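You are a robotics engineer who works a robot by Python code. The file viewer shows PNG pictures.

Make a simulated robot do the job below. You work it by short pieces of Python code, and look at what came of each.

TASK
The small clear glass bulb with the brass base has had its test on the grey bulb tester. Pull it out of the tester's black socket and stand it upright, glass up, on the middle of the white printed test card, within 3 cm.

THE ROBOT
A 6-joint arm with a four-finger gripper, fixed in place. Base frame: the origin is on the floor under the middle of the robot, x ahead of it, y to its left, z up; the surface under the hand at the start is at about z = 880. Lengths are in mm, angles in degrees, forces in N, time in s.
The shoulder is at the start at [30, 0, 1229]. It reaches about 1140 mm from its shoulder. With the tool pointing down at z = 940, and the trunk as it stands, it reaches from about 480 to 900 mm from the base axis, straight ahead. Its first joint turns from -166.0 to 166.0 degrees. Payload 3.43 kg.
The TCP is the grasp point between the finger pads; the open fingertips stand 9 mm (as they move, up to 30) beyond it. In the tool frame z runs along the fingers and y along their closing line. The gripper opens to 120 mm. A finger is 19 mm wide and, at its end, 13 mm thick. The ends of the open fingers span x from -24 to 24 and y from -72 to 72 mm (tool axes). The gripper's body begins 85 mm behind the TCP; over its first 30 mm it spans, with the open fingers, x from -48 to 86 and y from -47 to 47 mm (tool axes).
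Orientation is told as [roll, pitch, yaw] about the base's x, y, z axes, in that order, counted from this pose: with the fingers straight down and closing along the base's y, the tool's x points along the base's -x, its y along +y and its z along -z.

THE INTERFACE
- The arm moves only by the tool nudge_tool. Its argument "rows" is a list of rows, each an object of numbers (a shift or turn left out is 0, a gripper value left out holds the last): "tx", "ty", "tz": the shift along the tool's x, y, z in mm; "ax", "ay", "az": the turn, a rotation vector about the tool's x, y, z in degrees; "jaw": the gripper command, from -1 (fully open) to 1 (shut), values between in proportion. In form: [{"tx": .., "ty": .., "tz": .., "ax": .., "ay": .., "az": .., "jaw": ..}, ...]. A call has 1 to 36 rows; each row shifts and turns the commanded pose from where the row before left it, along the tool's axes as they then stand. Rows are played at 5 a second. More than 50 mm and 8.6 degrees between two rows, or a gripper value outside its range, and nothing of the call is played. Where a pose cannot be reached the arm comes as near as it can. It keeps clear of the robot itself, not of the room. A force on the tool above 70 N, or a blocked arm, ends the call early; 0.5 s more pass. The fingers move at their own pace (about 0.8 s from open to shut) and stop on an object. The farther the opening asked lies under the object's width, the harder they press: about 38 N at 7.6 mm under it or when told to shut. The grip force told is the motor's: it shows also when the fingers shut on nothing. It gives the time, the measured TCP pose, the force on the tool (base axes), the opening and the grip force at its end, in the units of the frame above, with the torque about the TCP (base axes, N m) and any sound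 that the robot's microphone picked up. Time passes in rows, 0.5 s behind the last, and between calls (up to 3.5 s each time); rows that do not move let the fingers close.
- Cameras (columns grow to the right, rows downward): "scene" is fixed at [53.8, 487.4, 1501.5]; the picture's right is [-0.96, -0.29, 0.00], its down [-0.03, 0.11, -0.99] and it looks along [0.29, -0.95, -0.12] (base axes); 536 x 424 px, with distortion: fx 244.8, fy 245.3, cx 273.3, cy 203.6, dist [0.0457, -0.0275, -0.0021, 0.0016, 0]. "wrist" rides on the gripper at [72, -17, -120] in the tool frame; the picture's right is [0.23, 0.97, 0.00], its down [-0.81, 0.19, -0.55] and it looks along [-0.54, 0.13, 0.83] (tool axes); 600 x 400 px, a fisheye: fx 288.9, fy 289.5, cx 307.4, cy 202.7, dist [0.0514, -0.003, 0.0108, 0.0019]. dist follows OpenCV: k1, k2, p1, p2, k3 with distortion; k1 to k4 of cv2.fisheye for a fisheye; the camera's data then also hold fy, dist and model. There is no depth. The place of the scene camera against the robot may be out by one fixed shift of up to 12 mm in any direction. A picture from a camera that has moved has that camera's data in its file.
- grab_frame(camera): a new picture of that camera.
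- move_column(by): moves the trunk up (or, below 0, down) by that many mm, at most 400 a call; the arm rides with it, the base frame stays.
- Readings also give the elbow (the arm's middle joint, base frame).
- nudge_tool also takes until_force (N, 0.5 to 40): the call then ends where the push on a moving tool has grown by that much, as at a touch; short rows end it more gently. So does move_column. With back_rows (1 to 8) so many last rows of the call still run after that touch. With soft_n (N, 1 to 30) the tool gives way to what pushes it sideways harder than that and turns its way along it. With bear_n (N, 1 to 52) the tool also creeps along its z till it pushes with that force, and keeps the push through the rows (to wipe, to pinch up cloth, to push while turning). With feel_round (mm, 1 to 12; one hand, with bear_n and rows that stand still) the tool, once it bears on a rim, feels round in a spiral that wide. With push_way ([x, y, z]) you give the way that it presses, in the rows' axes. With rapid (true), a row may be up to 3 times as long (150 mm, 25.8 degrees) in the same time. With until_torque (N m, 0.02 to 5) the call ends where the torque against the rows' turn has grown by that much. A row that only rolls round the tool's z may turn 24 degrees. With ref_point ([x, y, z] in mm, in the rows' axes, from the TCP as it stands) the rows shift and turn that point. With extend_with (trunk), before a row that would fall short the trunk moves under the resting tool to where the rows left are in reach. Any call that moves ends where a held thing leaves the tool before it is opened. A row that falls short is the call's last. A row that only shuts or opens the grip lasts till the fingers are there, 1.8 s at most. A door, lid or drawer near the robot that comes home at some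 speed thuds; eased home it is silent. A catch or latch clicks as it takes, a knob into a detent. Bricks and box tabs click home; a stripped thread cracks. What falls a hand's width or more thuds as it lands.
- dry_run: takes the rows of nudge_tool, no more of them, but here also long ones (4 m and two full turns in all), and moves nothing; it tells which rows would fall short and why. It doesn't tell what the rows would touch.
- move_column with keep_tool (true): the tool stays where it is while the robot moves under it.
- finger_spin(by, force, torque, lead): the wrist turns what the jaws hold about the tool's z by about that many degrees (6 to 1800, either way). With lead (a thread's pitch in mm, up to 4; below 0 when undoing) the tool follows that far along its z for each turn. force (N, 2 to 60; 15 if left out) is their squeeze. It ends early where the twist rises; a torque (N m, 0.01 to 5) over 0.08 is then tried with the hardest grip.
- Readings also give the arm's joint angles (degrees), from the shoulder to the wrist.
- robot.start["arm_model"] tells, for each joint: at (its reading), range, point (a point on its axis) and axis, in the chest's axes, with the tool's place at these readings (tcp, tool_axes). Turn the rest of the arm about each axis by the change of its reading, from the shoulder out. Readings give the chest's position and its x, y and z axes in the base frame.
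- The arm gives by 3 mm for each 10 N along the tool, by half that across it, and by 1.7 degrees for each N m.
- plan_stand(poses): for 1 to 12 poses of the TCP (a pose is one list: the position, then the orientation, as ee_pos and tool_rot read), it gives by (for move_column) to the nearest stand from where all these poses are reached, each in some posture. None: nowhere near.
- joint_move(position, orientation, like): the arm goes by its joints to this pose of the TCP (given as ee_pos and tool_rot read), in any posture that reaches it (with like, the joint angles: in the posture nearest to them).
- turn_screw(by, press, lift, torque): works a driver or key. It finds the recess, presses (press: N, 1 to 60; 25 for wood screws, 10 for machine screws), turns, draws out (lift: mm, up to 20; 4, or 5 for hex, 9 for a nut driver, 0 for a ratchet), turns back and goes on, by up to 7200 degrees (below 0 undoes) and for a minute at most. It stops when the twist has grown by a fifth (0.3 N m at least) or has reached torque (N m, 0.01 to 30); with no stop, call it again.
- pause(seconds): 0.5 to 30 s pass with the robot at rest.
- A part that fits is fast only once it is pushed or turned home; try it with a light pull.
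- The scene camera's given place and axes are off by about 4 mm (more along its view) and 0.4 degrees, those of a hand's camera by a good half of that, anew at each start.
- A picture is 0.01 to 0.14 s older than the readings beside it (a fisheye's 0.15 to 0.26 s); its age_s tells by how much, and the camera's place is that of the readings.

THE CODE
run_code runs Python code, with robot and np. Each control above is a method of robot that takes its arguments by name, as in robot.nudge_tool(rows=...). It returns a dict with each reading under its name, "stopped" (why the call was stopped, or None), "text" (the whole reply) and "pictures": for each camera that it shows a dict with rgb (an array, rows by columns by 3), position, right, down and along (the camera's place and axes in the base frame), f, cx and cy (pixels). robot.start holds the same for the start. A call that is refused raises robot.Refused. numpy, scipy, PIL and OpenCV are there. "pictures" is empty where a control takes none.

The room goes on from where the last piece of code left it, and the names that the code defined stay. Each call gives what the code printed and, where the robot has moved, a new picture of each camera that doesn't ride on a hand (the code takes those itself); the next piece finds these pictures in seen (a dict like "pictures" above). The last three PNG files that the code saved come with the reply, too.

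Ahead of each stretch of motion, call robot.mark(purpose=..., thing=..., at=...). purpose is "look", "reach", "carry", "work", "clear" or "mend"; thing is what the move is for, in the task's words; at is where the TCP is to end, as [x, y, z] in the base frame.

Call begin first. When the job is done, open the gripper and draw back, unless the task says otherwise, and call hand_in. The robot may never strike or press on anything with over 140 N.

Request:
begin()

```text
The code runs in /workdir/runs/start0.
t: 0.0
ee_pos: [546.2, 53.5, 1244.2]
tool_rot: [0.0, 0.0, 0.0]
force: [0.4, -0.4, 0.6]
wrist_torque: [0.01, 0.0, -0.01]
gripper_width: 119.4
grasp_force: 0.1
joint angles: [-5.9, 8.6, 0.0, 113.2, 0.0, 89.9, 5.9]
elbow: [93.5, 7.4, 1638.0]
trunk travel left (down, up): [-216.0, 324.0]
chest position: [3.1, 0.6, 1228.7]
chest axes: [[1.0, -0.0004, -0.0024], [0.0004, 1.0, -0.0008], [0.0024, 0.0008, 1.0]]
at 0 s; pictures: scene
```

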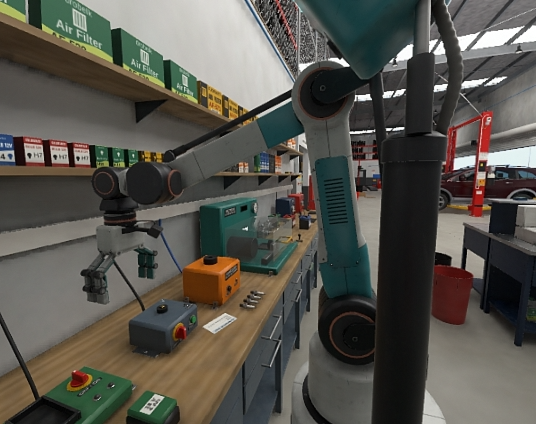

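```python
from PIL import Image
import cv2
print(robot.start.keys())
print(robot.start['arm_model'])
s=robot.grab_frame(camera='scene'); w=robot.grab_frame(camera='wrist')
print(w['text'])
S=s['pictures']['scene']; W=w['pictures']['wrist']
for P in (S,W): print({k:v for k,v in P.items() if k!='rgb'})
def crop(P,box,k,name):
    im=Image.fromarray(P['rgb']).crop(box); im=im.resize((im.width*k,im.height*k),Image.BICUBIC); im.save(name)
crop(S,(110,240,290,370),6,'s.png')
crop(W,(0,0,600,400),2,'w.png')
```

```text
dict_keys(['stopped', 'text', 't', 'ee_pos', 'tool_rot', 'force', 'wrist_torque', 'gripper_width', 'grasp_force', 'joint angles', 'elbow', 'trunk travel left (down, up)', 'chest position', 'chest axes', 'pictures', 'arm_model'])
{'at': [-5.88, 8.61, 0.0, 113.17, -0.01, 89.92, 5.91], 'range': [[-164.0, 164.0], [-52.0, 84.0], [0.0, 0.0], [28.0, 167.0], [-164.0, 164.0], [-115.0, 115.0], [-172.0, 172.0]], 'point': [[27.5, -0.8, -174.2], [27.1, -1.0, 0.8], [45.4, 0.8, 124.2], [88.1, 5.1, 412.3], [439.6, 41.4, 262.0], [539.1, 51.6, 262.3], [539.3, 51.7, 197.3]], 'axis': [[0.0024, 0.0008, -1.0], [0.0, 0.0, 0.0], [0.0, 0.0, 0.0], [0.0, 0.0, 0.0], [0.9947, 0.1025, 0.0024], [-0.1025, 0.9947, 0.0004], [0.0038, 0.0008, -1.0]], 'slides': [False, False, False, False, False, False, False], 'tcp': [540.0, 51.8, 19.3], 'tool_axes': [[-1.0, 0.0004, -0.0038], [0.0004, 1.0, 0.0008], [0.0038, 0.0008, -1.0]]}
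taken
{'position': array([  53.8,  487.4, 1501.5]), 'right': array([-0.9573, -0.2891,  0.    ]), 'down': array([-0.0337,  0.1117, -0.9932]), 'along': array([ 0.2871, -0.9508, -0.1167]), 'f': 244.8, 'cx': 273.3, 'cy': 203.6, 'fy': 245.3, 'dist': array([ 0.0457, -0.0275, -0.0021,  0.0016,  0.    ]), 'model': 'radial', 'age_s': 0.076}
{'position': array([ 473.2,   36.9, 1363.8]), 'right': array([-0.23  ,  0.9731, -0.001 ]), 'down': array([0.8115, 0.1924, 0.5518]), 'along': array([ 0.5372,  0.1261, -0.8339]), 'f': 288.9, 'cx': 307.4, 'cy': 202.7, 'fy': 289.5, 'dist': array([ 0.0514, -0.003 ,  0.0108,  0.0019]), 'model': 'fisheye', 'age_s': 0.251}
at 0 s; pictures: s.png, w.png
```

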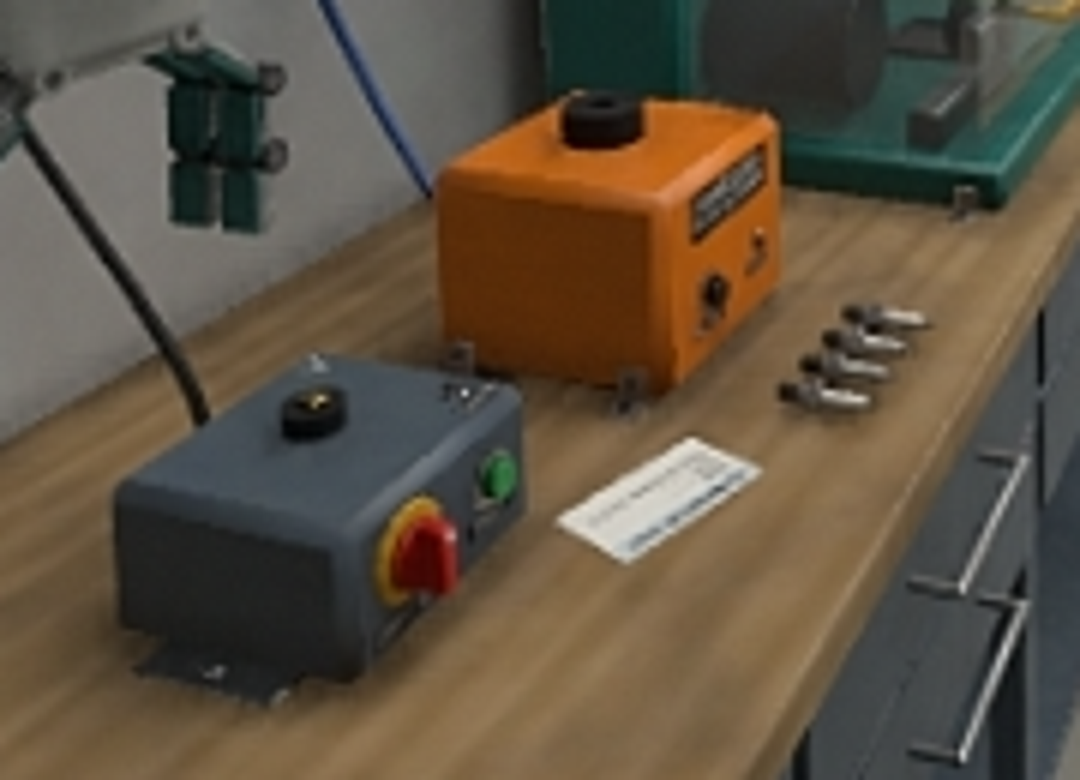

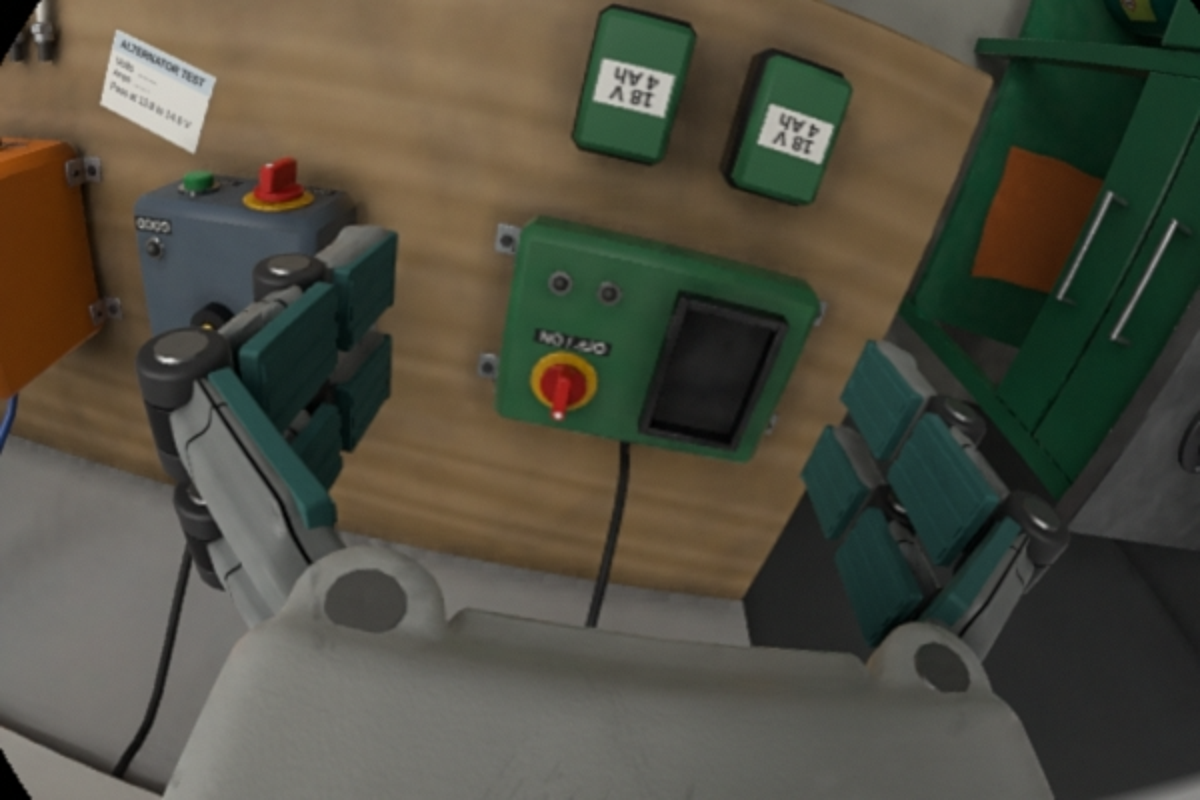

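```python
from scipy.spatial.transform import Rotation as Rot
def Kof(P): return np.array([[P['f'],0,P['cx']],[0,P['fy'],P['cy']],[0,0,1.]])
def Rof(P): return np.stack([P['right'],P['down'],P['along']],1)
def ray(P,u,v):
    p=np.array([[[u,v]]],float)
    if P['model']=='fisheye': q=cv2.fisheye.undistortPoints(p,Kof(P),np.array(P['dist'],float))
    else: q=cv2.undistortPoints(p,Kof(P),np.array(P['dist'],float))
    d=Rof(P)@np.array([q[0,0,0],q[0,0,1],1]); return np.array(P['position'],float),d/np.linalg.norm(d)
def proj(P,X):
    X=np.atleast_2d(np.array(X,float)); c=(X-P['position'])@Rof(P)
    if P['model']=='fisheye': q,_=cv2.fisheye.projectPoints(c[None],np.zeros(3),np.zeros(3),Kof(P),np.array(P['dist'],float))
    else: q,_=cv2.projectPoints(c,np.zeros(3),np.zeros(3),Kof(P),np.array(P['dist'],float))
    return q.reshape(-1,2)
def onz(P,u,v,z):
    o,d=ray(P,u,v); return o+d*(z-o[2])/d[2]
def tri(obs):
    A=np.zeros((3,3));b=np.zeros(3);rs=[ray(*o) for o in obs]
    for o,d in rs:
        M=np.eye(3)-np.outer(d,d);A+=M;b+=M@o
    X=np.linalg.solve(A,b)
    return X,[round(float(np.linalg.norm(np.cross(X-o,d))),1) for o,d in rs]
np.set_printoptions(precision=1,suppress=True)
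sc=lambda u,v:(110+(u+.5)/6-.5,240+(v+.5)/6-.5)
wc=lambda u,v:((u+.5)/2-.5,(v+.5)/2-.5)
for a,b in [((556,521),(195,153)),((626,563),(217,77)),((763,469),(116,29)),((692,436),(99,104))]:
    print(tri([(S,*sc(*a)),(W,*wc(*b))]),onz(S,*sc(*a),880),onz(W,*wc(*b),880))
print('bulb',tri([(S,*sc(316,402)),(W,*wc(207,326))]))
print('green',tri([(S,*sc(500,476)),(W,*wc(200,180))]))
crop(S,(145,290,185,320),24,'s.png')
crop(W,(60,70,190,190),8,'w.png')
```

```text
(array([ 598.5, -323.5,  892.7]), [0.7, 0.7]) [ 610.1 -339.7  880. ] [ 601.6 -333.9  880. ]
(array([ 529.1, -296.7,  894.4]), [1.4, 1.4]) [ 540.7 -313.6  880. ] [ 530.  -308.4  880. ]
(array([ 488.7, -412.9,  895.9]), [0.3, 0.3]) [ 500.1 -436.   880. ] [ 489.1 -428.6  880. ]
(array([ 558.2, -439.1,  894.5]), [0.9, 0.9]) [ 570.3 -459.9  880. ] [ 560.5 -455.   880. ]
bulb (array([ 704.8, -234.2, 1009.3]), [3.5, 3.5])
green (array([ 604.1, -272.4,  954.1]), [0.7, 0.7])
at 0 s; pictures: s.png, w.png
```

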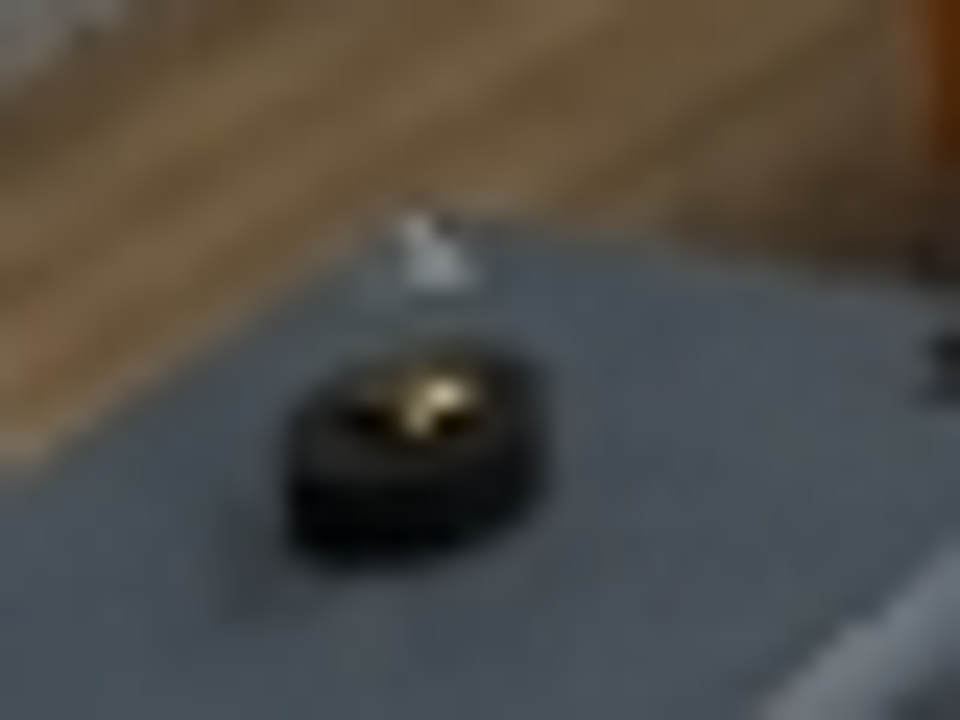

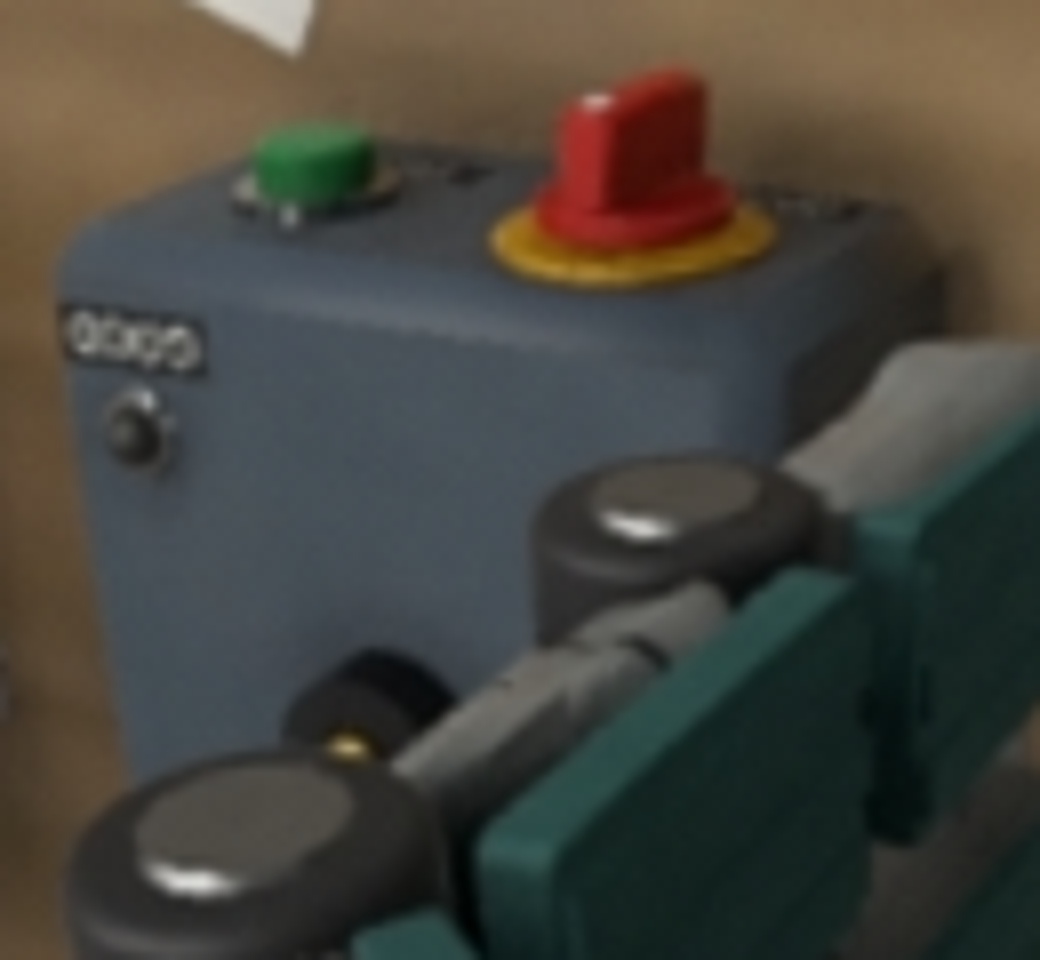

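```python
print(onz(W,*wc(745,598),890),onz(W,*wc(400,545),890),onz(W,*wc(20,440),890))
for uv in [(0,375),(100,320),(180,275)]: print(onz(S,*uv,890))
crop(S,(0,60,330,330),4,'s.png')
```

```text
[1037.6  348.1  890. ] [1043.6 -106.   890. ] [1043.1 -743.4  890. ]
[1055.2   84.   890. ]
[1040.6 -243.2  890. ]
[1021.8 -735.8  890. ]
at 0 s; pictures: s.png
```

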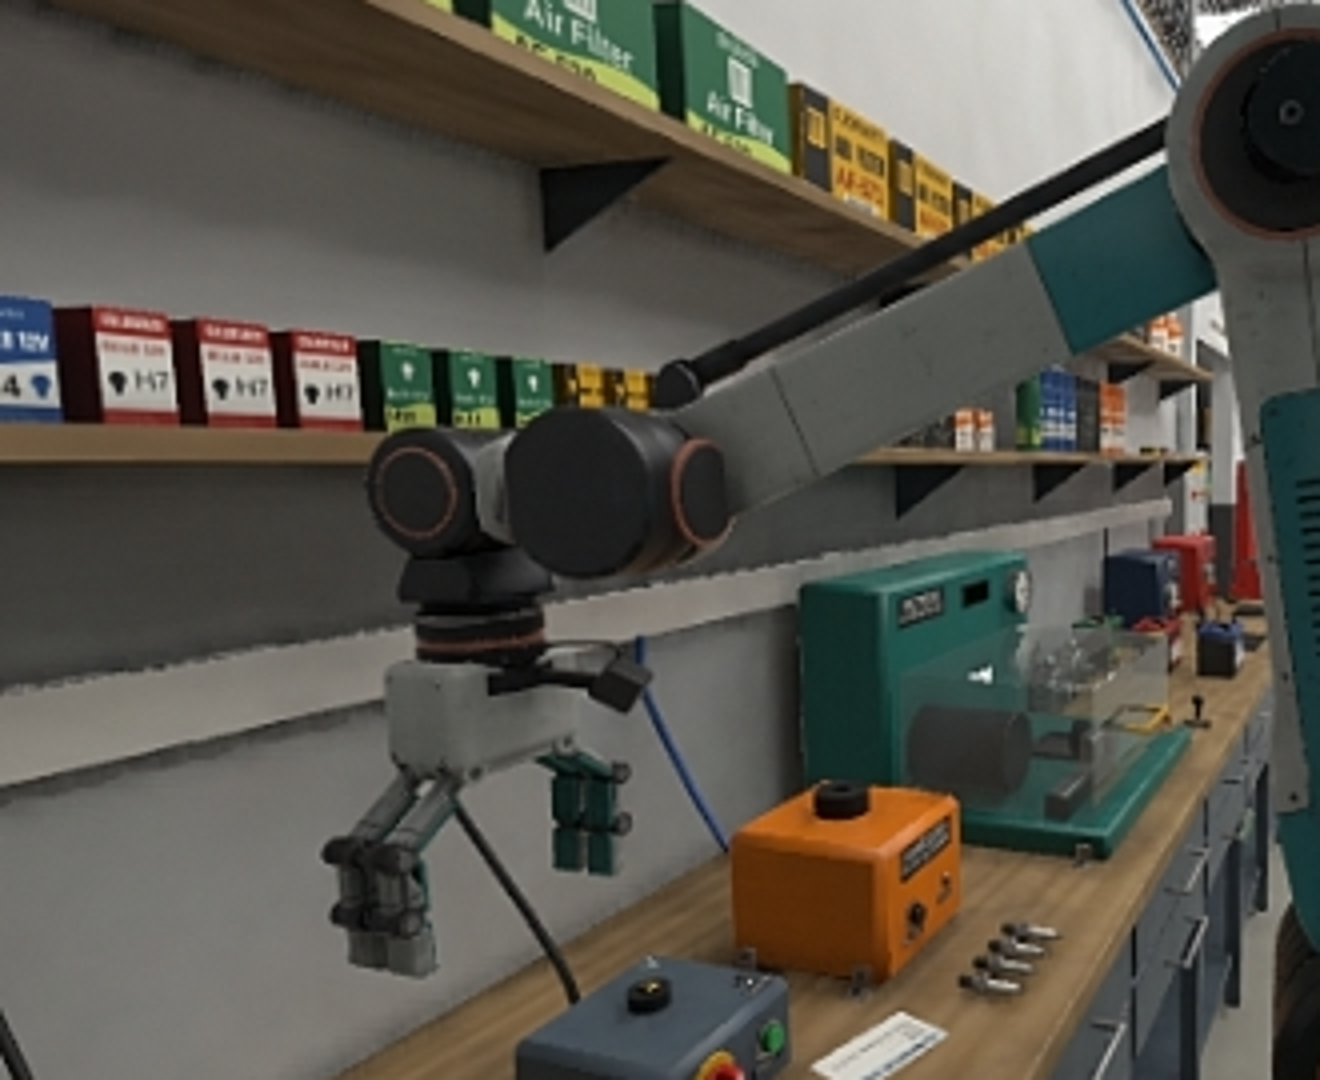

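```python
R0=np.diag([-1.,1,-1])
def Rt(rpy): return Rot.from_euler('xyz',rpy,degrees=True).as_matrix()@R0
last=robot.start
def jaw_of(wd): return float(np.clip(1-2*wd/120,-1,1))
def rows_path(pts,Rs,jaws=None):
    rows=[]
    for i in range(1,len(pts)):
        d=Rs[i-1].T@(pts[i]-pts[i-1]); a=Rot.from_matrix(Rs[i-1].T@Rs[i]).as_rotvec(degrees=True)
        r=dict(zip(['tx','ty','tz','ax','ay','az'],map(float,[*d,*a])))
        if jaws is not None: r['jaw']=float(jaws[i])
        rows.append(r)
    return rows
def rows_to(p,rpy,n,w0=None,w1=None):
    p0=np.array(last['ee_pos'],float);Ra=Rt(last['tool_rot']);Rb=Rt(rpy)
    t=np.linspace(0,1,n+1);s=t*t*(3-2*t)
    rv=Rot.from_matrix(Ra.T@Rb).as_rotvec()
    pts=[p0+(np.array(p)-p0)*k for k in s];Rs=[Ra@Rot.from_rotvec(rv*k).as_matrix() for k in s]
    return rows_path(pts,Rs,None if w1 is None else [jaw_of(w0+(w1-w0)*k) for k in t])
def go(rows,**k):
    global last
    last=robot.nudge_tool(rows=rows,**k);print(last['text']);return last
print(robot.plan_stand(poses=[[705,-236,1040,0,0,0],[545,-370,930,0,0,0],[705,-236,1100,0,0,0]])['text'])
tgt=[672,-232,1115]
rows=rows_to(tgt,[0,0,0],15,120,56)
print(robot.dry_run(rows=rows)['text'])
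robot.mark(purpose='reach',thing='small clear glass bulb',at=tgt)
go(rows)
W1=robot.grab_frame(camera='wrist')['pictures']['wrist']
crop(W1,(0,0,600,400),2,'w.png')
```

```text
by: 0.0
every row is in reach
t: 4.1
ee_pos: [669.6, -232.6, 1115.7]
tool_rot: [0.2, 0.3, -0.1]
force: [-0.5, 0.1, 0.4]
wrist_torque: [0.03, -0.02, 0.0]
gripper_width: 55.6
grasp_force: 0.1
joint angles: [20.1, 36.9, 0.0, 121.3, 0.1, 90.1, -20.0]
elbow: [266.6, -83.3, 1562.5]
joints allow a turn about the tool's z of: [190.0, -150.0]
trunk travel left (down, up): [-216.0, 324.0]
chest position: [4.0, -1.1, 1229.3]
chest axes: [[1.0, 0.0, -0.0032], [0.0, 1.0, 0.0005], [0.0032, -0.0005, 1.0]]
at 4 s; pictures: scene, w.png
```

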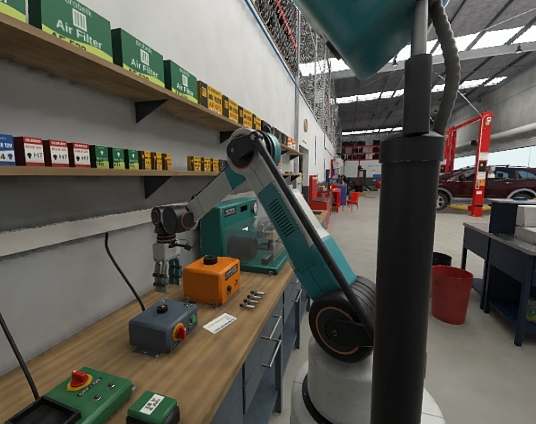

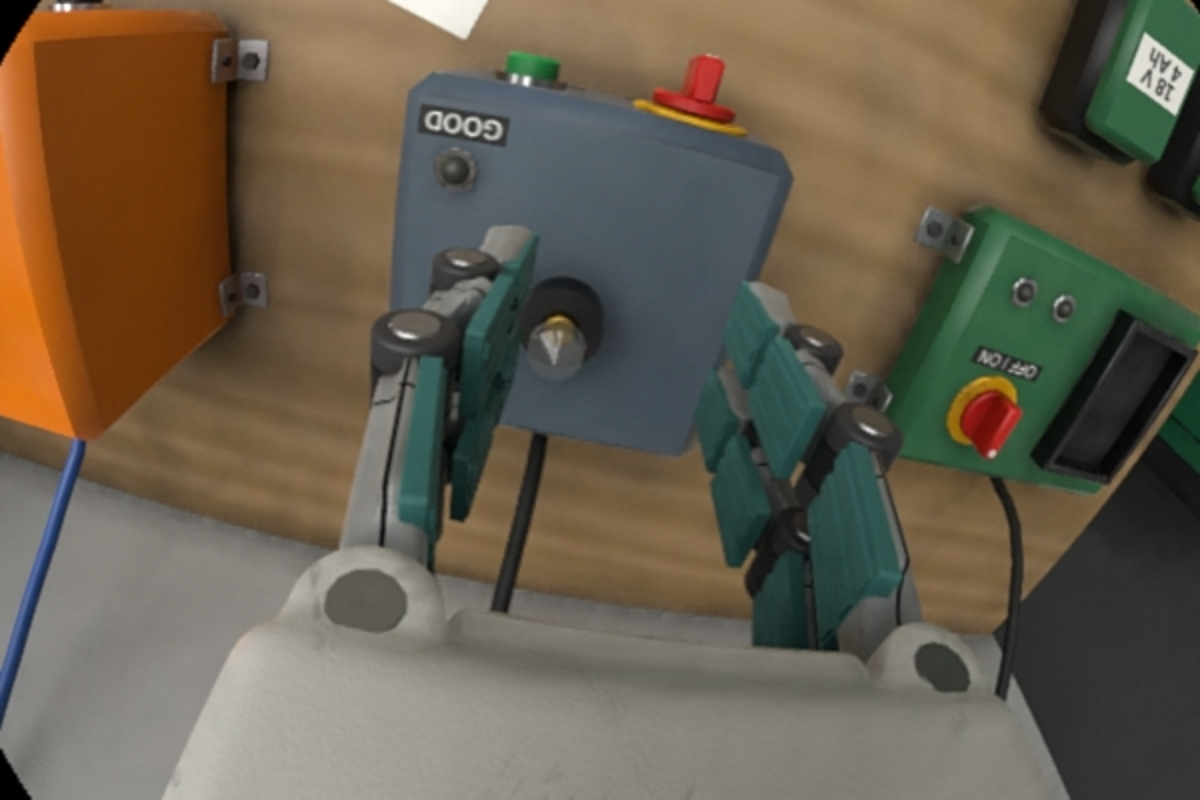

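```python
def grab(cam,n=6):
    Ps=[robot.grab_frame(camera=cam)['pictures'][cam] for _ in range(n)]
    P=dict(Ps[-1]);P['rgb']=np.mean([p['rgb'].astype(float) for p in Ps],0).round().astype(np.uint8);return P
W1=grab('wrist');S1=grab('scene')
print({k:v for k,v in W1.items() if k!='rgb'})
crop(W1,(240,120,320,200),12,'w.png')
crop(S1,(140,260,200,330),14,'s.png')
crop(W1,(190,20,420,240),5,'w2.png')
```

```text
{'position': array([ 598.5, -250.6, 1235.8]), 'right': array([-0.2,  1. ,  0. ]), 'down': array([0.8, 0.2, 0.6]), 'along': array([ 0.5,  0.1, -0.8]), 'f': 288.9, 'cx': 307.4, 'cy': 202.7, 'fy': 289.5, 'dist': array([ 0.1, -0. ,  0. ,  0. ]), 'model': 'fisheye', 'age_s': 0.245}
at 4 s; pictures: w.png, s.png, w2.png
```

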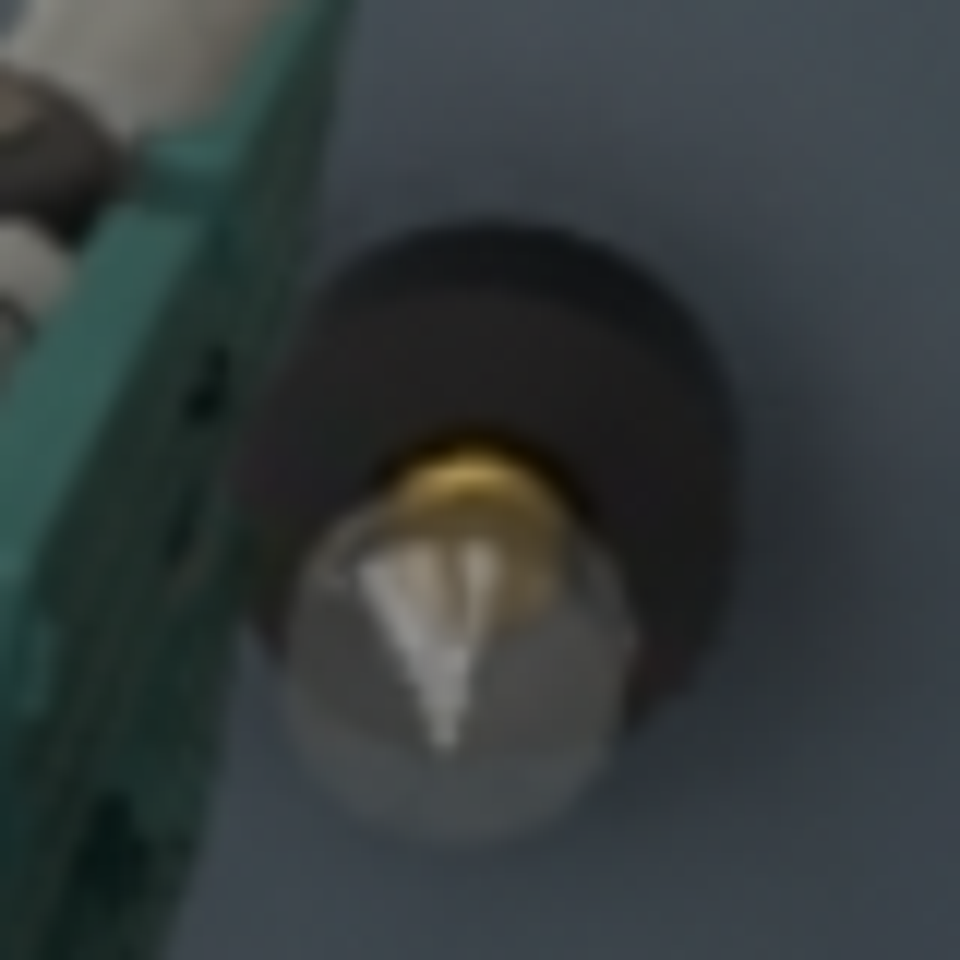

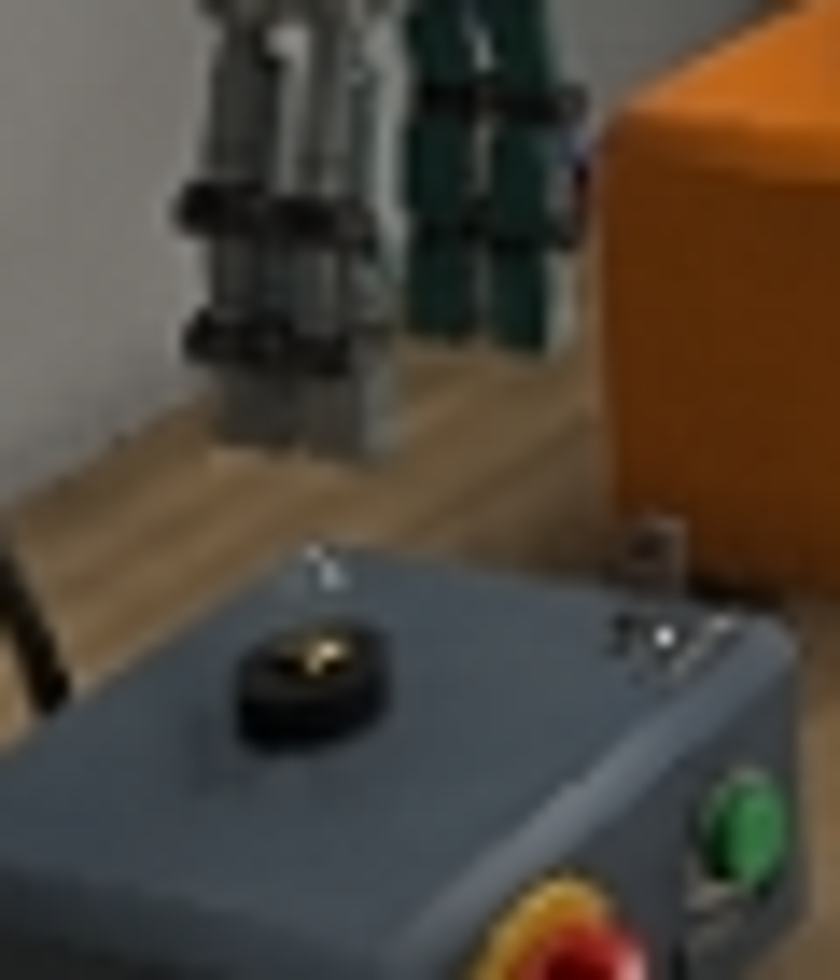

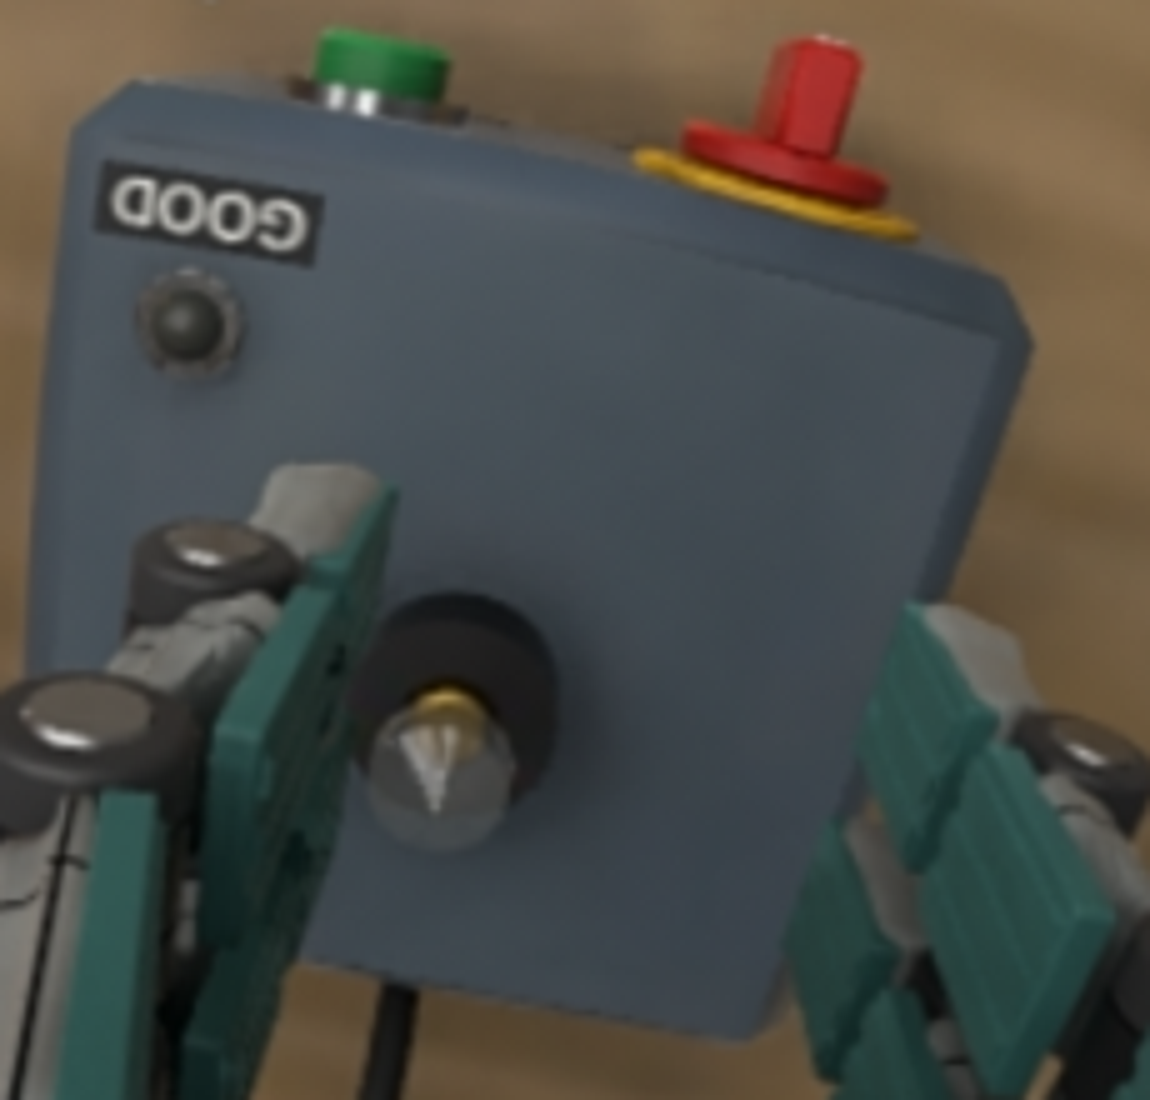

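```python
def cc(box,k): return lambda u,v:(box[0]+(u+.5)/k-.5,box[1]+(v+.5)/k-.5)
a0=cc((60,70),8);a1=cc((190,20),5);b1=cc((240,120),12);s1=cc((140,260),14)
print('lamp',tri([(W,*a0(136,432)),(W1,*a1(188,325))]),tri([(S1,*s1(664,645)),(W1,*a1(188,325))]))
print('lbl',tri([(W,*a0(207,378)),(W1,*a1(314,267))]),tri([(W,*a0(60,303)),(W1,*a1(104,160))]),tri([(W,*a0(207,320)),(W1,*a1(326,196))]))
print('card',tri([(W,*wc(195,153)),(W1,*wc(466,39))]))
print('screw',tri([(W,*wc(507,240)),(W1,*wc(934,229))]),tri([(W,*wc(92,170)),(W1,*wc(252,61))]),tri([(W,*wc(113,309)),(W1,*wc(253,290))]))
print('socket top',tri([(S1,*s1(312,660)),(W1,*b1(482,522))]))
for z in (995,1000,1005,1010): print(z,onz(W1,*b1(482,522),z),onz(W1,*b1(482,287),z),onz(W1,*b1(230,480),z),onz(W1,*b1(738,560),z),onz(W1,*b1(470,757),z))
for z in (1020,1025,1030,1035): print(z,onz(W1,*b1(458,672),z),onz(S1,*s1(312,585),z))
# fingertips in tool frame
def toolray(P,r,u,v):
    o,d=ray(P,u,v);R=Rt(r['tool_rot']);return R.T@(o-np.array(r['ee_pos'])),R.T@d
r1=last
for uv in [(908,602),(858,745),(836,820),(785,935),(985,715),(915,870),(825,1080),(880,960)]:
    o,d=toolray(W1,r1,*a1(*uv));print(uv,o+d*(27.8-o[1])/d[1])
g=W1['rgb'].astype(float);P=dict(W1);P['rgb']=np.clip((g-15)*3,0,255).astype(np.uint8)
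crop(P,(240,120,320,200),12,'w.png');crop(P,(330,130,430,290),7,'w2.png')
g=S1['rgb'].astype(float);P=dict(S1);P['rgb']=np.clip((g-15)*2.5,0,255).astype(np.uint8)
crop(P,(145,290,185,320),24,'s.png')
```

```text
lamp (array([ 657.7, -308.7,  978.4]), [0.0, 0.0]) (array([ 657.2, -308.7,  979.2]), [0.3, 0.3])
lbl (array([ 643.5, -287.9,  978. ]), [0.1, 0.1]) (array([ 631.8, -328.2,  976.2]), [0.8, 0.8]) (array([ 631.5, -288.1,  976.2]), [0.5, 0.5])
card (array([ 601.9, -337. ,  876.5]), [0.7, 0.7])
screw (array([636.9, -20.5, 885.2]), [0.1, 0.1]) (array([ 628.5, -476.1,  877.8]), [0.7, 0.7]) (array([ 790.4, -477.7,  876.6]), [0.1, 0.1])
socket top (array([ 718.2, -246.3,  998. ]), [3.5, 3.5])
995 [ 716.2 -247.9  995. ] [ 697.1 -251.5  995. ] [ 716.9 -267.5  995. ] [ 714.9 -228.   995. ] [ 736.8 -245.   995. ]
1000 [ 713.7 -247.9 1000. ] [ 695.1 -251.5 1000. ] [ 714.4 -267.2 1000. ] [ 712.5 -228.4 1000. ] [ 733.9 -245.1 1000. ]
1005 [ 711.3 -248.  1005. ] [ 693.  -251.5 1005. ] [ 712.  -266.8 1005. ] [ 710.1 -228.9 1005. ] [ 731.  -245.2 1005. ]
1010 [ 708.8 -248.  1010. ] [ 691.  -251.4 1010. ] [ 709.5 -266.5 1010. ] [ 707.7 -229.4 1010. ] [ 728.2 -245.4 1010. ]
1020 [ 715.8 -247.7 1020. ] [ 721.3 -246.4 1020. ]
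1025 [ 713.1 -247.7 1025. ] [ 714.4 -238.8 1025. ]
1030 [ 710.4 -247.8 1030. ] [ 707.5 -231.1 1030. ]
1035 [ 707.7 -247.9 1035. ] [ 700.5 -223.5 1035. ]
(908, 602) [26.2 27.8 22.2]
(858, 745) [ 9.  27.8 21.6]
(836, 820) [ 0.3 27.8 19.7]
(785, 935) [-17.7  27.8  22.4]
(985, 715) [28.2 27.8 -9.2]
(915, 870) [11.  27.8 -7.8]
(825, 1080) [-15.   27.8  -7.5]
(880, 960) [ 1.  27.8 -8.4]
at 4 s; pictures: w.png, w2.png, s.png
```

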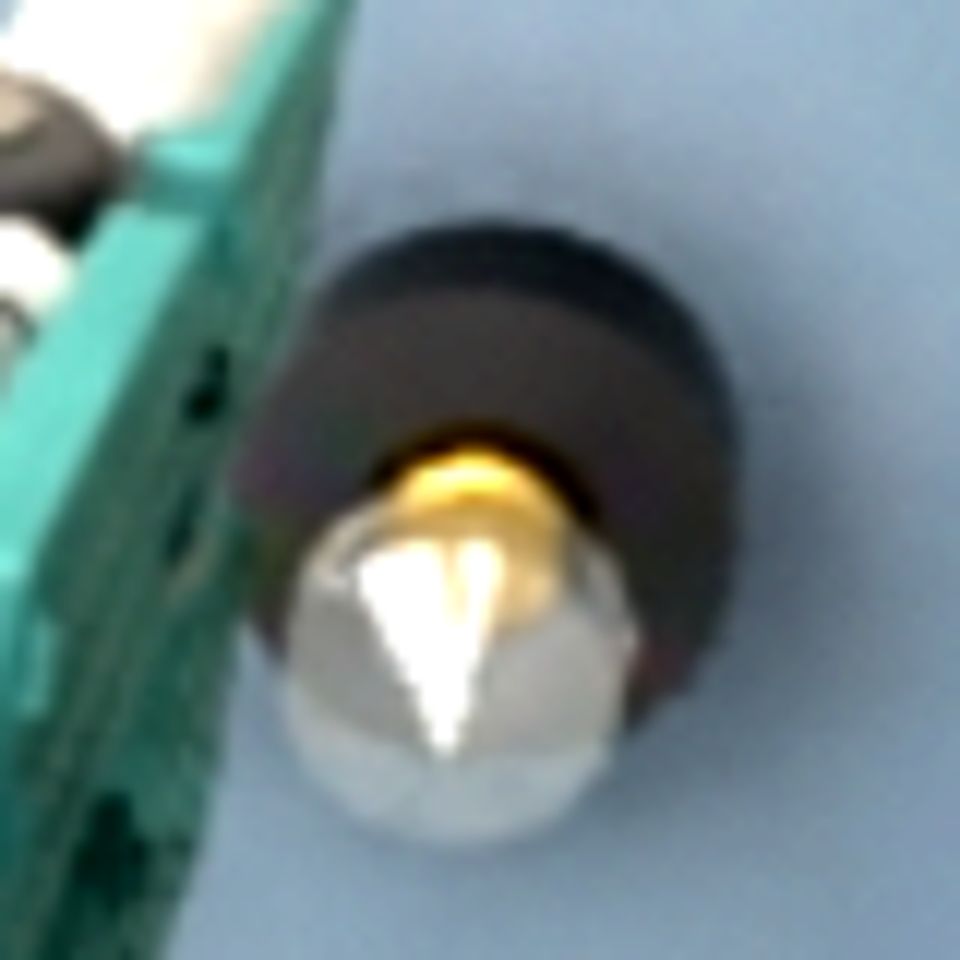

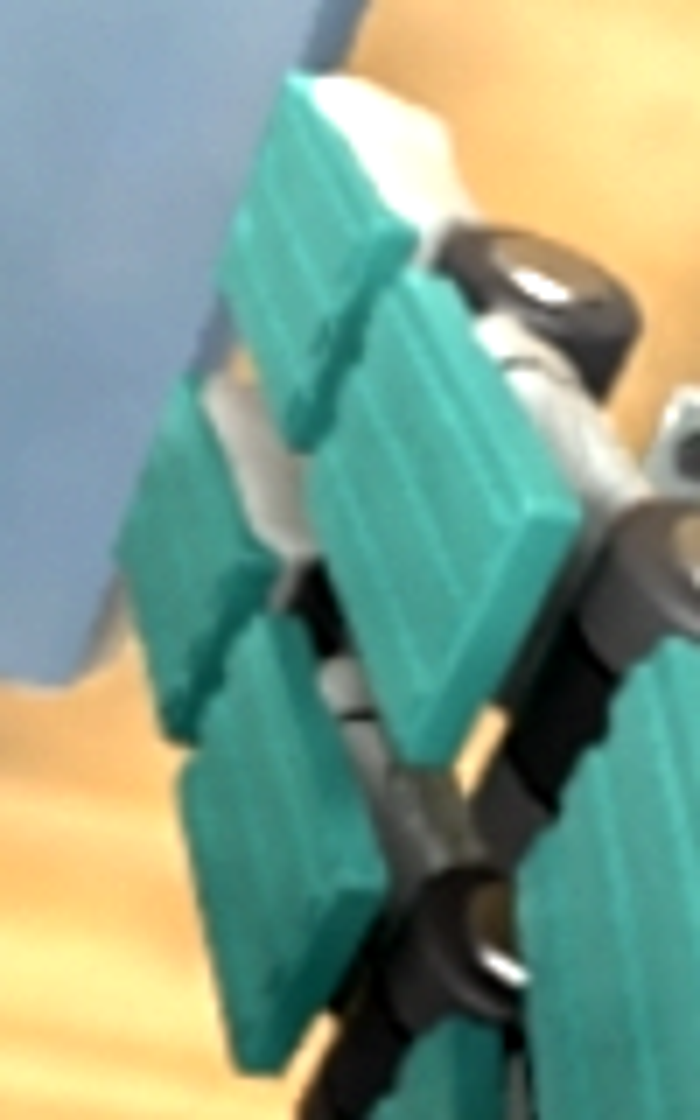

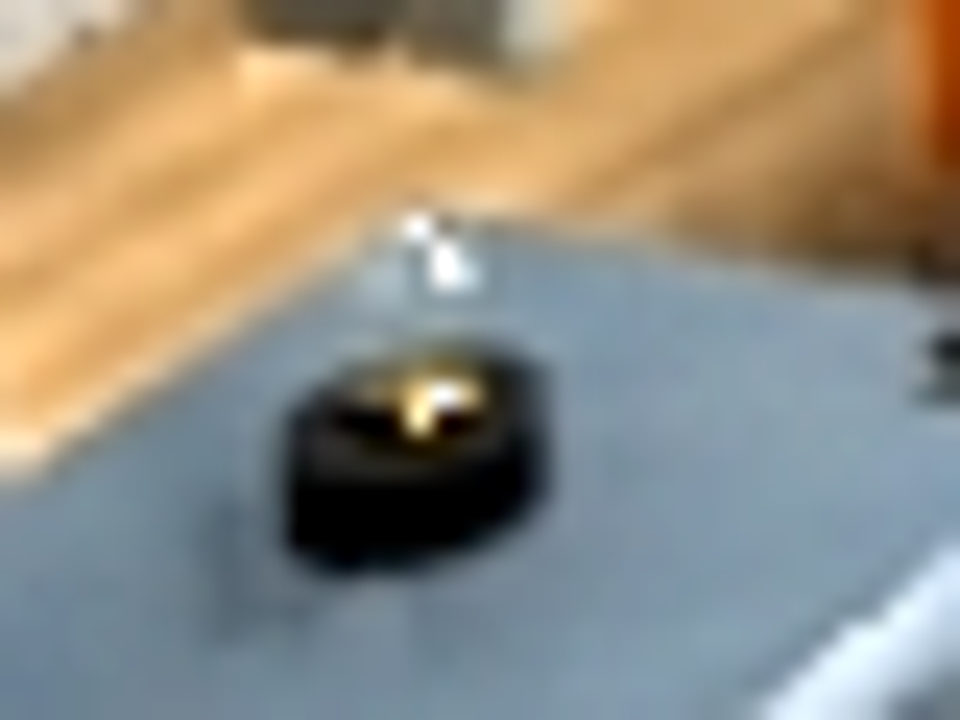

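```python
print(onz(W1,*b1(495,218),977))
tgt=[717,-248,1066]
robot.mark(purpose='reach',thing='small clear glass bulb',at=tgt)
r2=go(rows_to(tgt,[0,0,0],7,56,44))
W2=grab('wrist');S2=grab('scene')
crop(W2,(0,0,600,400),2,'w.png');crop(W2,(230,100,400,270),6,'w2.png');crop(S2,(140,260,200,330),14,'s.png')
```

```text
[ 698.5 -251.7  977. ]
t: 5.8
ee_pos: [717.9, -246.8, 1067.2]
tool_rot: [-0.2, -0.4, -0.2]
force: [-0.2, -0.7, -0.2]
wrist_torque: [0.02, 0.03, 0.02]
gripper_width: 44.5
grasp_force: 0.0
joint angles: [19.8, 46.0, 0.0, 122.2, 0.0, 89.3, -19.7]
elbow: [311.0, -101.9, 1516.7]
joints allow a turn about the tool's z of: [190.0, -150.0]
trunk travel left (down, up): [-216.0, 324.0]
chest position: [5.1, -0.5, 1228.4]
chest axes: [[1.0, 0.0, -0.0037], [0.0, 1.0, 0.0006], [0.0037, -0.0006, 1.0]]
at 6 s; pictures: scene, w.png, w2.png, s.png
```

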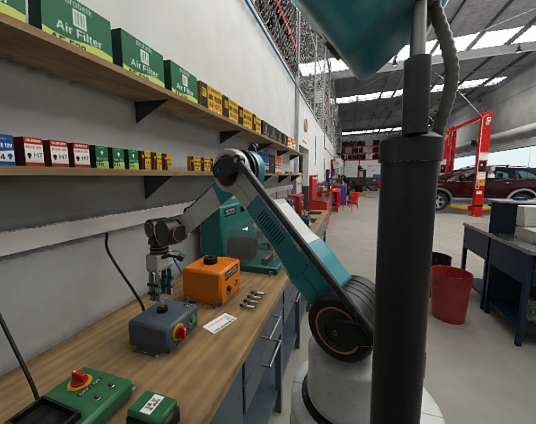

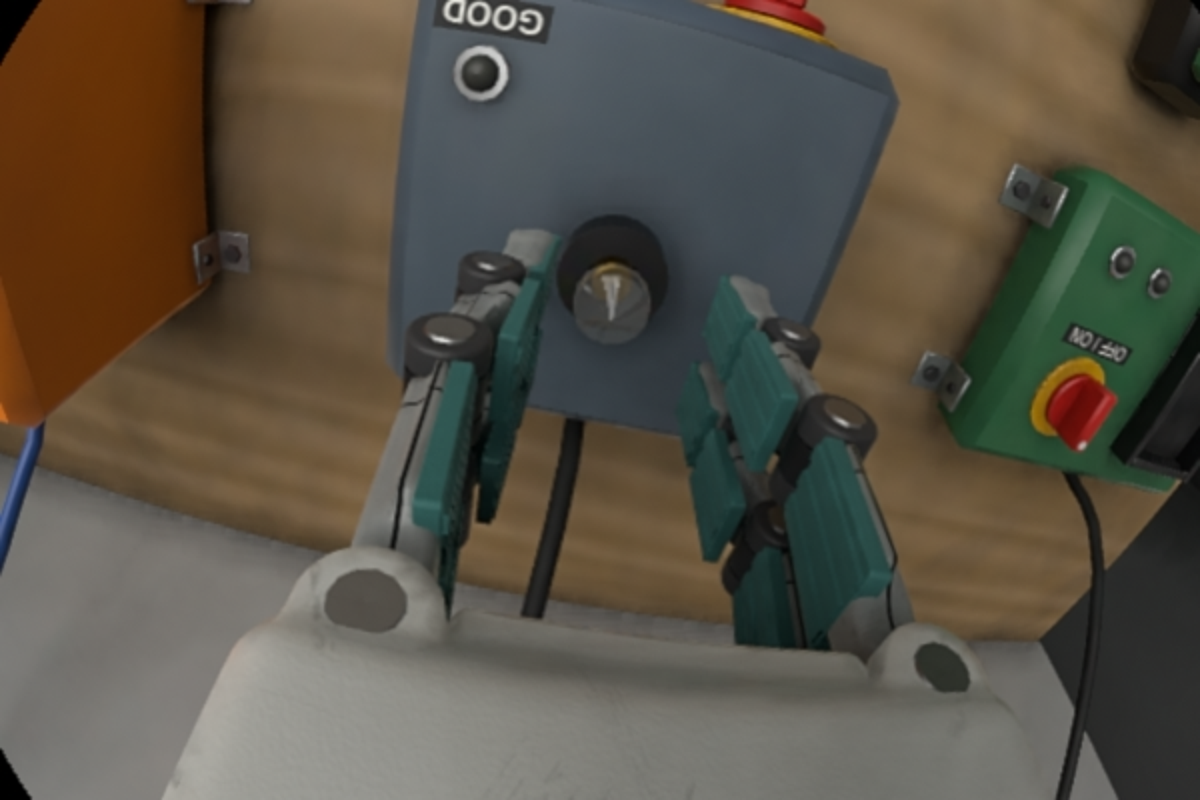

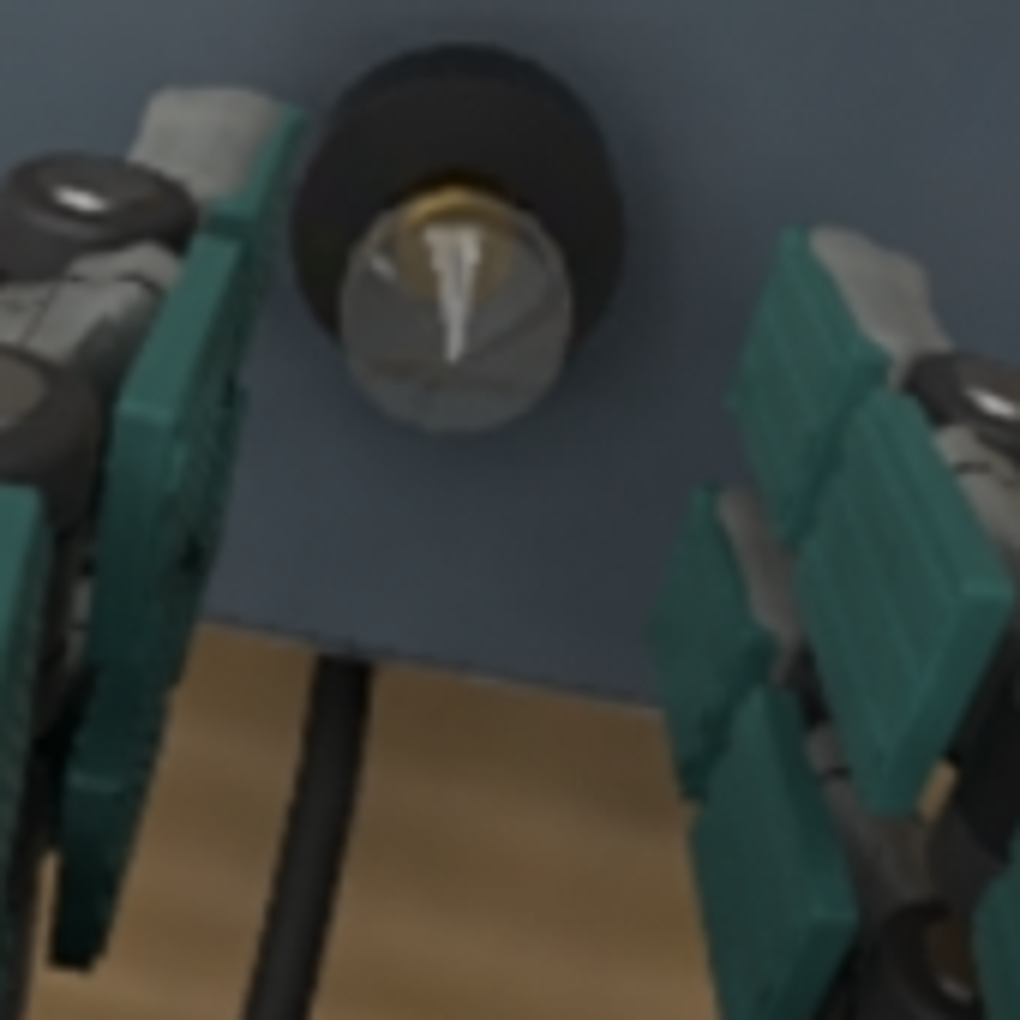

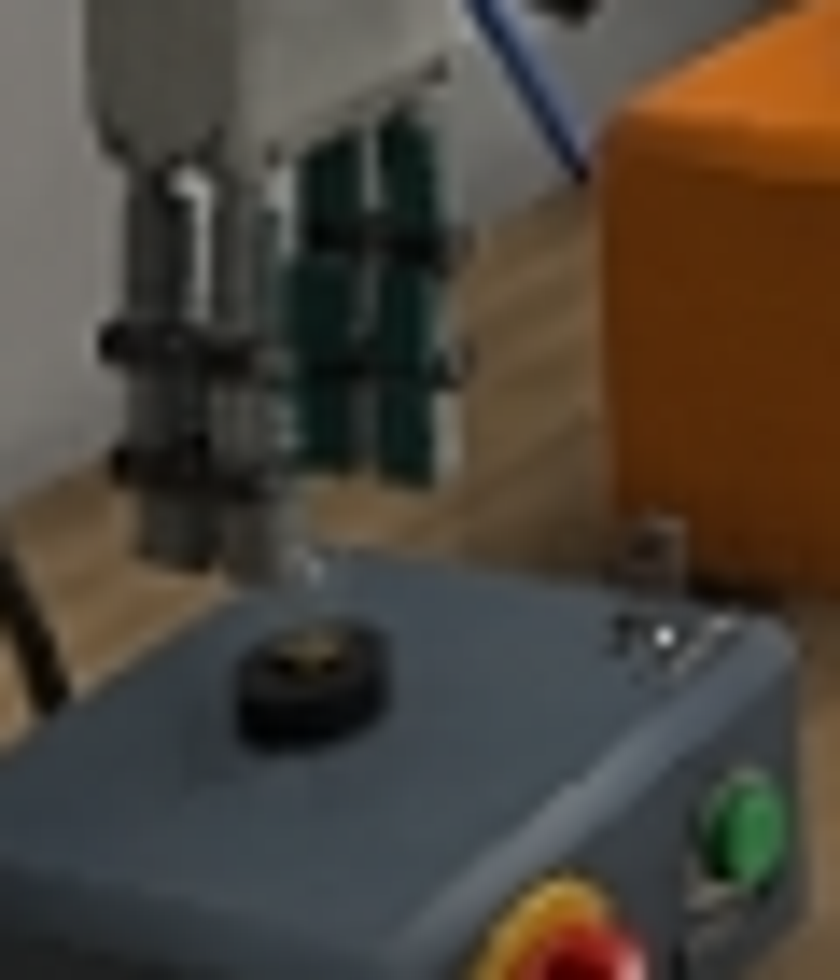

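```python
a2=cc((230,100),6)
print('glass',tri([(W1,*b1(458,672)),(W2,*a2(456,317))]))
print('tip',tri([(W1,*b1(446,750)),(W2,*a2(455,362))]))
print('lamp',tri([(W1,*a1(188,325)),(W2,*wc(481,73))]))
print('lbl',tri([(W1,*a1(314,267)),(W2,*wc(548,44))]))
def ang(P,a,b): return np.arccos(ray(P,*a)[1]@ray(P,*b)[1])
A1=ang(W1,b1(283,665),b1(634,670));A2=ang(W2,a2(340,317),a2(573,317))
for z in (1010,1015,1020,1025):
    X1=onz(W1,*b1(458,672),z);X2=onz(W2,*a2(456,317),z)
    print(z,X1,X2,A1*np.linalg.norm(X1-W1['position']),A2*np.linalg.norm(X2-W2['position']))
for z in (988,992,996): print(z,onz(W2,*a2(292,232),z),onz(W2,*a2(626,232),z),onz(W2,*a2(460,82),z))
print(onz(W2,*a2(462,42),977))
# symmetric pad corners
def sym(P,r,l,rr,wd):
    o,d1=toolray(P,r,*l);o,d2=toolray(P,r,*rr)
    t=np.linalg.lstsq(np.stack([-d1,d2],1),np.array([0,wd,0.]),rcond=None)[0]
    return o,o+t[0]*d1,o+t[1]*d2
print(sym(W2,r2,a2(303,110),a2(787,230),44.5))
print(sym(W1,r1,a1(399,490),a1(907,603),55.8))
print(sym(W,robot.start,wc(398,234),wc(868,340),119.6))
for uv in [(787,230),(730,402),(696,487),(648,632)]:
    o,d=toolray(W2,r2,*a2(*uv));print(uv,o+d*(22.2-o[1])/d[1],o+d*(29-o[2])/d[2])
```

```text
glass (array([ 724. , -247.5, 1004.9]), [0.1, 0.1])
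tip (array([ 724.2, -247.4, 1016.3]), [0.1, 0.1])
lamp (array([ 660.3, -311.1,  967. ]), [0.2, 0.2])
lbl (array([ 645.7, -289.6,  965. ]), [0.2, 0.2])
1010 [ 721.3 -247.5 1010. ] [ 721.7 -248.1 1010. ] 25.933313811165146 25.708789899348886
1015 [ 718.6 -247.6 1015. ] [ 719.5 -248.5 1015. ] 25.359059740944478 24.9780113348421
1020 [ 715.8 -247.7 1020. ] [ 717.3 -249.  1020. ] 24.784805670723824 24.247232770335305
1025 [ 713.1 -247.7 1025. ] [ 715.2 -249.4 1025. ] 24.210551600503155 23.51645420582852
988 [ 724.8 -268.   988. ] [ 715.4 -228.6  988. ] [ 701.8 -252.4  988. ]
992 [ 723.1 -268.   992. ] [ 714.  -229.3  992. ] [ 700.6 -252.7  992. ]
996 [ 721.5 -267.9  996. ] [ 712.5 -230.   996. ] [ 699.5 -252.9  996. ]
[ 699.9 -252.7  977. ]
(array([  72. ,  -18. , -119.1]), array([ 25.5, -21.4,  27.5]), array([25. , 23.1, 27.4]))
(array([  71.7,  -17.7, -119.8]), array([ 24.2, -26.7,  26.2]), array([24.7, 29.1, 26.4]))
(array([  73. ,  -16.6, -119.6]), array([ 26. , -57.8,   7.7]), array([26. , 61.8,  7.7]))
(787, 230) [26.  22.2 24.2] [24.4 23.5 29. ]
(730, 402) [ 8.8 22.2 23.5] [ 6.4 23.7 29. ]
(696, 487) [-1.3 22.2 24.9] [-3.3 23.3 29. ]
(648, 632) [-17.7  22.2  23.8] [-20.9  23.7  29. ]
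at 6 s; pictures: none, as the robot has not moved
```

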